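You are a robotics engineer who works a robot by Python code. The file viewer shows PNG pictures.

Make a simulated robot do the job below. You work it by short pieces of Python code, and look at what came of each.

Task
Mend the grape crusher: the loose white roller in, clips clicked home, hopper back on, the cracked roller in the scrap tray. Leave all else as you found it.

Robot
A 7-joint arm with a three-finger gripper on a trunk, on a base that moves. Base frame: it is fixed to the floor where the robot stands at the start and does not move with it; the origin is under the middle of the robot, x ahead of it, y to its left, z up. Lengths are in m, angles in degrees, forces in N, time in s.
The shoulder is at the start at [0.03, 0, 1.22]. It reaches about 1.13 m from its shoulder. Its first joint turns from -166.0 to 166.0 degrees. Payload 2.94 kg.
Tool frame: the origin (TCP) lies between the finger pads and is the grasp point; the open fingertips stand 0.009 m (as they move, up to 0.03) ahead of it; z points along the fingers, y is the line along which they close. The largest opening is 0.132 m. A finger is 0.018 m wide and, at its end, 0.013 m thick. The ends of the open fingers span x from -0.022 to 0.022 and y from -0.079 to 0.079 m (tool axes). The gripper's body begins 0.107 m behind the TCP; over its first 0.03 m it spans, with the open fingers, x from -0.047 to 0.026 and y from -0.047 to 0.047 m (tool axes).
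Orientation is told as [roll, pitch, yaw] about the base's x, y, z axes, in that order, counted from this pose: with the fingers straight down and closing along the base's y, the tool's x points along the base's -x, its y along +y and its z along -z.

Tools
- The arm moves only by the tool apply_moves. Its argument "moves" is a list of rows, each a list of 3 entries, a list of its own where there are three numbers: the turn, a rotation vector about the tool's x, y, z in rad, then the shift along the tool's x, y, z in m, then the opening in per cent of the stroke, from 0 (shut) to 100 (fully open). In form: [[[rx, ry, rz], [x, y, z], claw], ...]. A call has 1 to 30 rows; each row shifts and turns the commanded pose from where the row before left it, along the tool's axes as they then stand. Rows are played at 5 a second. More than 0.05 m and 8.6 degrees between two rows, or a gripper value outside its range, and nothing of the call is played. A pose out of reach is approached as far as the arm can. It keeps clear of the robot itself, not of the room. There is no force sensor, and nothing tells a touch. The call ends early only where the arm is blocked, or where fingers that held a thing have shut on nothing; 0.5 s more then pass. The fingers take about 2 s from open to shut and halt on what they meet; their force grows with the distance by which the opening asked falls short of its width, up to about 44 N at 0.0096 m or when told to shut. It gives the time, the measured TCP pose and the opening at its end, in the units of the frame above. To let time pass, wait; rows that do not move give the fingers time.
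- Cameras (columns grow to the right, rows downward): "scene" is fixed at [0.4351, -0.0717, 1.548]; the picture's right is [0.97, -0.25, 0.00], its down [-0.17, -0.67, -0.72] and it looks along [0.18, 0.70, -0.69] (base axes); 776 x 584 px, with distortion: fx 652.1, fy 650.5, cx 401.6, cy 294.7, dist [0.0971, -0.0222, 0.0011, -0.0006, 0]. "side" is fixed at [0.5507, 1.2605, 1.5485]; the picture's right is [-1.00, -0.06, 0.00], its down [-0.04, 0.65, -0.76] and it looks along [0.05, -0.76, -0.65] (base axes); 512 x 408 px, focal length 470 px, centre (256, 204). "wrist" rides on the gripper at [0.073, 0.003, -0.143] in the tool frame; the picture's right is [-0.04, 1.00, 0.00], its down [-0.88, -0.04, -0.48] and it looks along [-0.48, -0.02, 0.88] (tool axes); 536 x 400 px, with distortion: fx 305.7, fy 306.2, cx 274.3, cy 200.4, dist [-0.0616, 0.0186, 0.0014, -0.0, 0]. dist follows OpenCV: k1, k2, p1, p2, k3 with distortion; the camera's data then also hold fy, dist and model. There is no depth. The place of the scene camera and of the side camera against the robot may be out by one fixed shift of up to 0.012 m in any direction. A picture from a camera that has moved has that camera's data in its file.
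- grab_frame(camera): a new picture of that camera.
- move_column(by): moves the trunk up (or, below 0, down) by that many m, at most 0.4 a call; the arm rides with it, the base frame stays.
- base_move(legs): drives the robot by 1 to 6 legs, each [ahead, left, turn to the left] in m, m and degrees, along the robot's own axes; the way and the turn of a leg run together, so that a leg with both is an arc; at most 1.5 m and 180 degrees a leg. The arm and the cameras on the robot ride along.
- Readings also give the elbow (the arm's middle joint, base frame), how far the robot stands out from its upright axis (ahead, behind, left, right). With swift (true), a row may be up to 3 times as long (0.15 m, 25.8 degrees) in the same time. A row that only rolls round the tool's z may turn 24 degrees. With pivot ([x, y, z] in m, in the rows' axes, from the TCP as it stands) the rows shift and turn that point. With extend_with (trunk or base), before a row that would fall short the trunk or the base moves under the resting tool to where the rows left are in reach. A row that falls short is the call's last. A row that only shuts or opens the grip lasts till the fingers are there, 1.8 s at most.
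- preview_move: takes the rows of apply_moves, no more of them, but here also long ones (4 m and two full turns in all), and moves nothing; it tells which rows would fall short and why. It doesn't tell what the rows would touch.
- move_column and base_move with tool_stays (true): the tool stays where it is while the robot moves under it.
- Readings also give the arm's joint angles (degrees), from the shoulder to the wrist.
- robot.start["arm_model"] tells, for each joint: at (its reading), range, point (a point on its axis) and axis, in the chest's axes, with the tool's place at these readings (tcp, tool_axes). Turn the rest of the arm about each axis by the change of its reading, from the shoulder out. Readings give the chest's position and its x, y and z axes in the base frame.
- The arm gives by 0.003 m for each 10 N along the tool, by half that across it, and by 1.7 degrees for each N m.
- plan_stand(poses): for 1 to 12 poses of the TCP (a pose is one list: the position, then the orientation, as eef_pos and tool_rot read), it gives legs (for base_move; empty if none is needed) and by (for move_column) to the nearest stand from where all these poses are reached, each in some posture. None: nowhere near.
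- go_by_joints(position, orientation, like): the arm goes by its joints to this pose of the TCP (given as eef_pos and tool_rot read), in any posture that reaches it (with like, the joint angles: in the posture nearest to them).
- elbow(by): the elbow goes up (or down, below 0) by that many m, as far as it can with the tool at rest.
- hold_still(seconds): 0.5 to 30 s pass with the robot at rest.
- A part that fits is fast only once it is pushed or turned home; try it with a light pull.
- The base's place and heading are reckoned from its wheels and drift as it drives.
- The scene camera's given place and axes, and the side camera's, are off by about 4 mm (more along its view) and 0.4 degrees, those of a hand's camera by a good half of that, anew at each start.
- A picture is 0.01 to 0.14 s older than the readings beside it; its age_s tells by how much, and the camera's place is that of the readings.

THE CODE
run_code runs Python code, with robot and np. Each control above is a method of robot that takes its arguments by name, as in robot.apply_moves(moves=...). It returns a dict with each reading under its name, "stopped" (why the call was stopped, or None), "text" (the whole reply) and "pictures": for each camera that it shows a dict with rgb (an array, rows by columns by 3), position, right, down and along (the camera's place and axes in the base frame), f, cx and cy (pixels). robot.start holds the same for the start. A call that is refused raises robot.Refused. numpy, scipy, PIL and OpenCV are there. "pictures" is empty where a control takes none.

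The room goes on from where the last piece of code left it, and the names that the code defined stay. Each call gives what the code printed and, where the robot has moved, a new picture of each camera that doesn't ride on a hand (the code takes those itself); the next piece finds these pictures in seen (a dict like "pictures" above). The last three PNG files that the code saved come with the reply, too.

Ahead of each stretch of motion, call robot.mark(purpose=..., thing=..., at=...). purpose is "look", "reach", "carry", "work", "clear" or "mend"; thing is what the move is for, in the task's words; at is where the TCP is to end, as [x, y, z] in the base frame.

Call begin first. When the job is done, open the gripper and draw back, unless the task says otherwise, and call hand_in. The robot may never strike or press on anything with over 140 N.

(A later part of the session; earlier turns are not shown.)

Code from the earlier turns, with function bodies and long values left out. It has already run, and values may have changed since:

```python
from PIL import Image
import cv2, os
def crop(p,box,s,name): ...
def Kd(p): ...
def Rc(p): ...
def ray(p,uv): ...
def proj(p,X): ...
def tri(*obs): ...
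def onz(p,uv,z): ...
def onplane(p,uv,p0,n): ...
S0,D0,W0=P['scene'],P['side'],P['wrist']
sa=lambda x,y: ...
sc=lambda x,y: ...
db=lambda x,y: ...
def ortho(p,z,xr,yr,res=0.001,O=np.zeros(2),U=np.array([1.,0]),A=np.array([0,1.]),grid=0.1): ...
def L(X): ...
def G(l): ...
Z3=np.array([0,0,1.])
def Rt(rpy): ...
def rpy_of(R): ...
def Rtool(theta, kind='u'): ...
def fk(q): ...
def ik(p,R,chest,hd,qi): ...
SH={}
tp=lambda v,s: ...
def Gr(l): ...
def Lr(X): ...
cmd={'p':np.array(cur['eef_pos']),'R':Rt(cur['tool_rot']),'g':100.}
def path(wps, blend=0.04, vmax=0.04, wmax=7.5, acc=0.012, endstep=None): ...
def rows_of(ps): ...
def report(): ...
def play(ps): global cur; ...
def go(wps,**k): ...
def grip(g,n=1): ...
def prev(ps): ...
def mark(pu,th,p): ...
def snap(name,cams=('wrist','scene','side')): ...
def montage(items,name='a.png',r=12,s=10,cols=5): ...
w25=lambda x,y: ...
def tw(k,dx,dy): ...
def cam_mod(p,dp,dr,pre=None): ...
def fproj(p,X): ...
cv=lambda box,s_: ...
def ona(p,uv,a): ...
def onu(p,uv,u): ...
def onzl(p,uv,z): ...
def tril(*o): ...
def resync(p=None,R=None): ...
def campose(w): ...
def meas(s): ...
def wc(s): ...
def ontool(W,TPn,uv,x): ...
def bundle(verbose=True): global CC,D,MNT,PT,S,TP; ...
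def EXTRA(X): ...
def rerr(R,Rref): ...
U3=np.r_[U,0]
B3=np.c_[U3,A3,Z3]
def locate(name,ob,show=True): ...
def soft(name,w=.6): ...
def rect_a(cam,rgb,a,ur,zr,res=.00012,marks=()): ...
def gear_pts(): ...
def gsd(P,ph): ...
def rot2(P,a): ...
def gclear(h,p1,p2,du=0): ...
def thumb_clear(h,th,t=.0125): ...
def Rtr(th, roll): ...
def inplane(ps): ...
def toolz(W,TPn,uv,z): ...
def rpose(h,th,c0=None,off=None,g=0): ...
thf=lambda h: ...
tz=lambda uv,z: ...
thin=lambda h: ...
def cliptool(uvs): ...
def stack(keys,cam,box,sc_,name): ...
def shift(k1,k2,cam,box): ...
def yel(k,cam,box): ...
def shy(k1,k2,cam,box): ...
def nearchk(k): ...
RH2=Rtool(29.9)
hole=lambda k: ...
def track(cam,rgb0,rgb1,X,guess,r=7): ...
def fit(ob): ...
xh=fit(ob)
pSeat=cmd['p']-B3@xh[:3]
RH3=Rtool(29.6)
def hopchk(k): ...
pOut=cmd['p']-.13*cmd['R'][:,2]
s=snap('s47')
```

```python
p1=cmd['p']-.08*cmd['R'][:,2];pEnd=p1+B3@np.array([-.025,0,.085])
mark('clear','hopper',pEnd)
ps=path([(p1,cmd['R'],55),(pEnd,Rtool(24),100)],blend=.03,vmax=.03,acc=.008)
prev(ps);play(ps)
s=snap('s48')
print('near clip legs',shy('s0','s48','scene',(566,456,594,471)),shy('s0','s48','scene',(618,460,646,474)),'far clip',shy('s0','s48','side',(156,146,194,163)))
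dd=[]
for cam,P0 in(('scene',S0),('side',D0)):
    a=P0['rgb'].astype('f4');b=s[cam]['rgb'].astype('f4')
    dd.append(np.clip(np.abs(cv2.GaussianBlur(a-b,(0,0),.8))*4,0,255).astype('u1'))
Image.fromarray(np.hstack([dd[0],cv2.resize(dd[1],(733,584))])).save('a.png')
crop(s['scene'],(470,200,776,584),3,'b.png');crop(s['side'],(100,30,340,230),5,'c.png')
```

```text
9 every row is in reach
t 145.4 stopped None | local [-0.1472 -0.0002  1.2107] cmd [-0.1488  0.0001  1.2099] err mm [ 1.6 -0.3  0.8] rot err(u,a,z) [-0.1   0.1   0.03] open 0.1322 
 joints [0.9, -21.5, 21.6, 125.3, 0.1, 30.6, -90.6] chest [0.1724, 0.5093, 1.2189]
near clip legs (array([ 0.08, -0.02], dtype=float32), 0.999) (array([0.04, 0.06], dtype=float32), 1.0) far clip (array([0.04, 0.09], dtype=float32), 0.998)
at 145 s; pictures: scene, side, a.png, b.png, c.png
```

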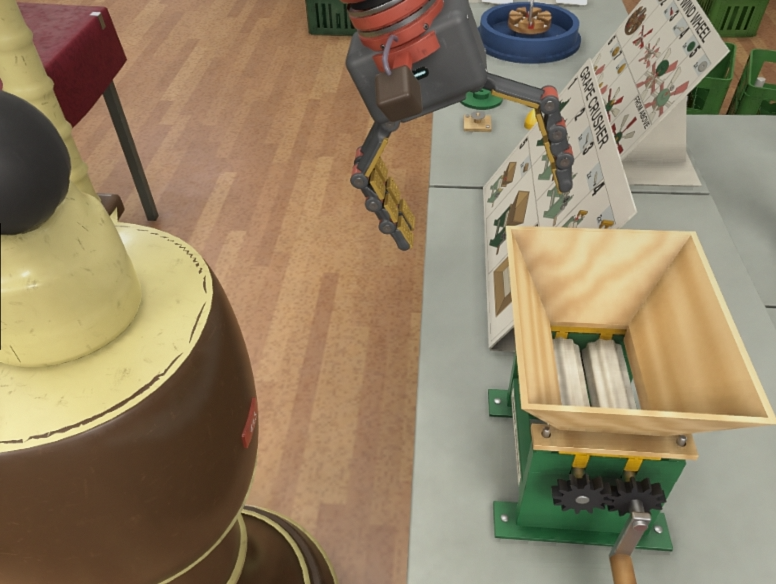

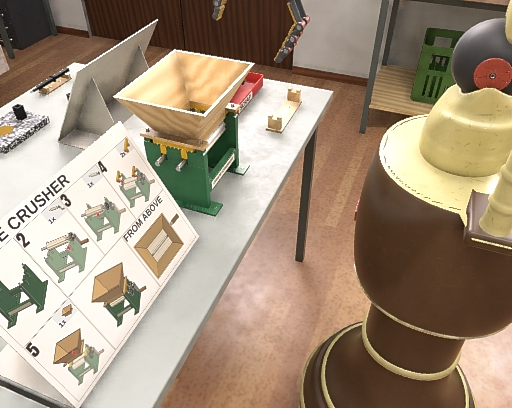

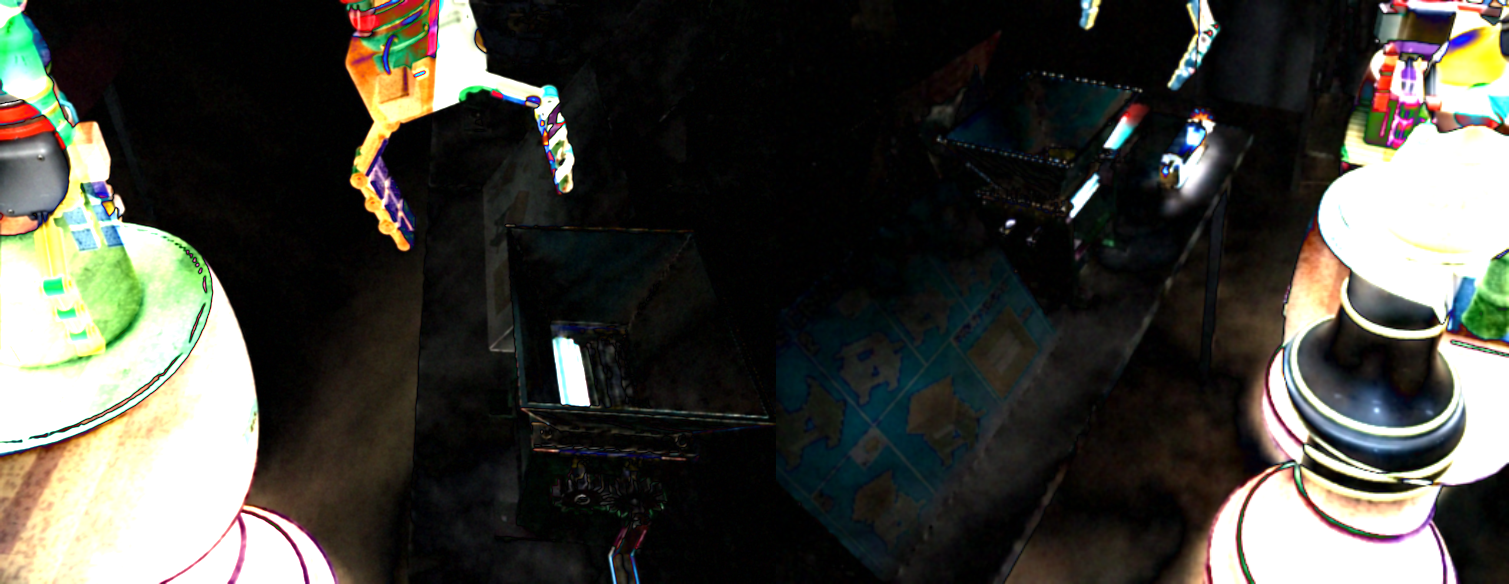

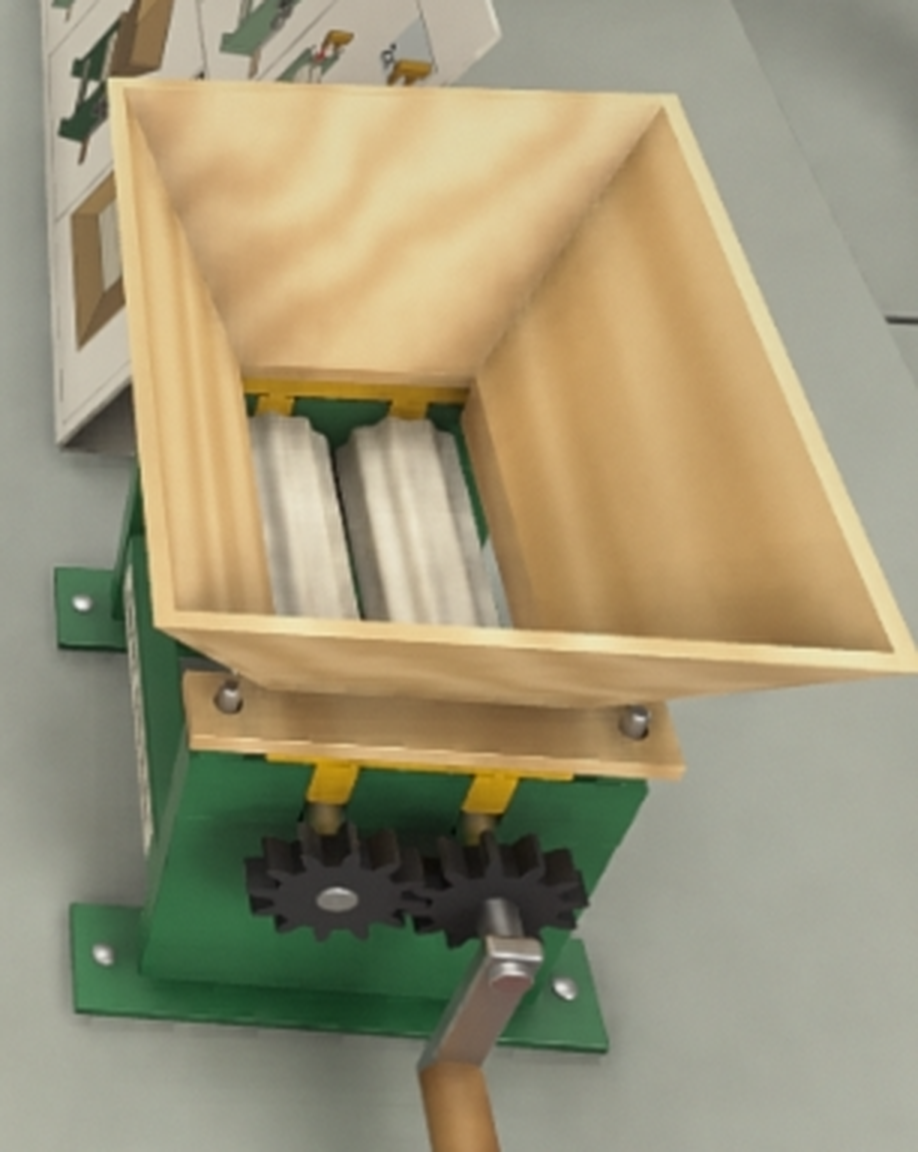

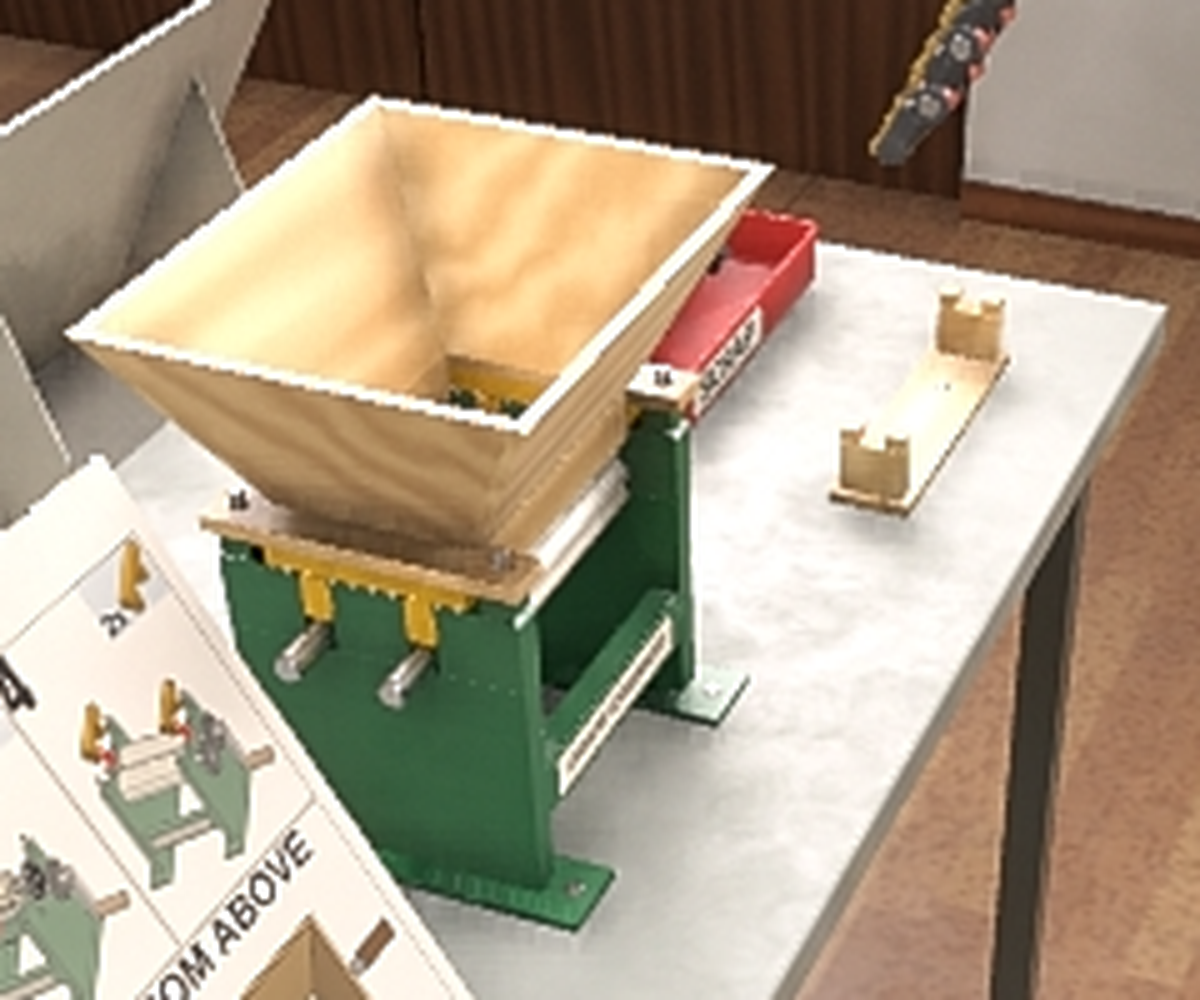

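Request:
hand_in()

```text
Handed in.
```

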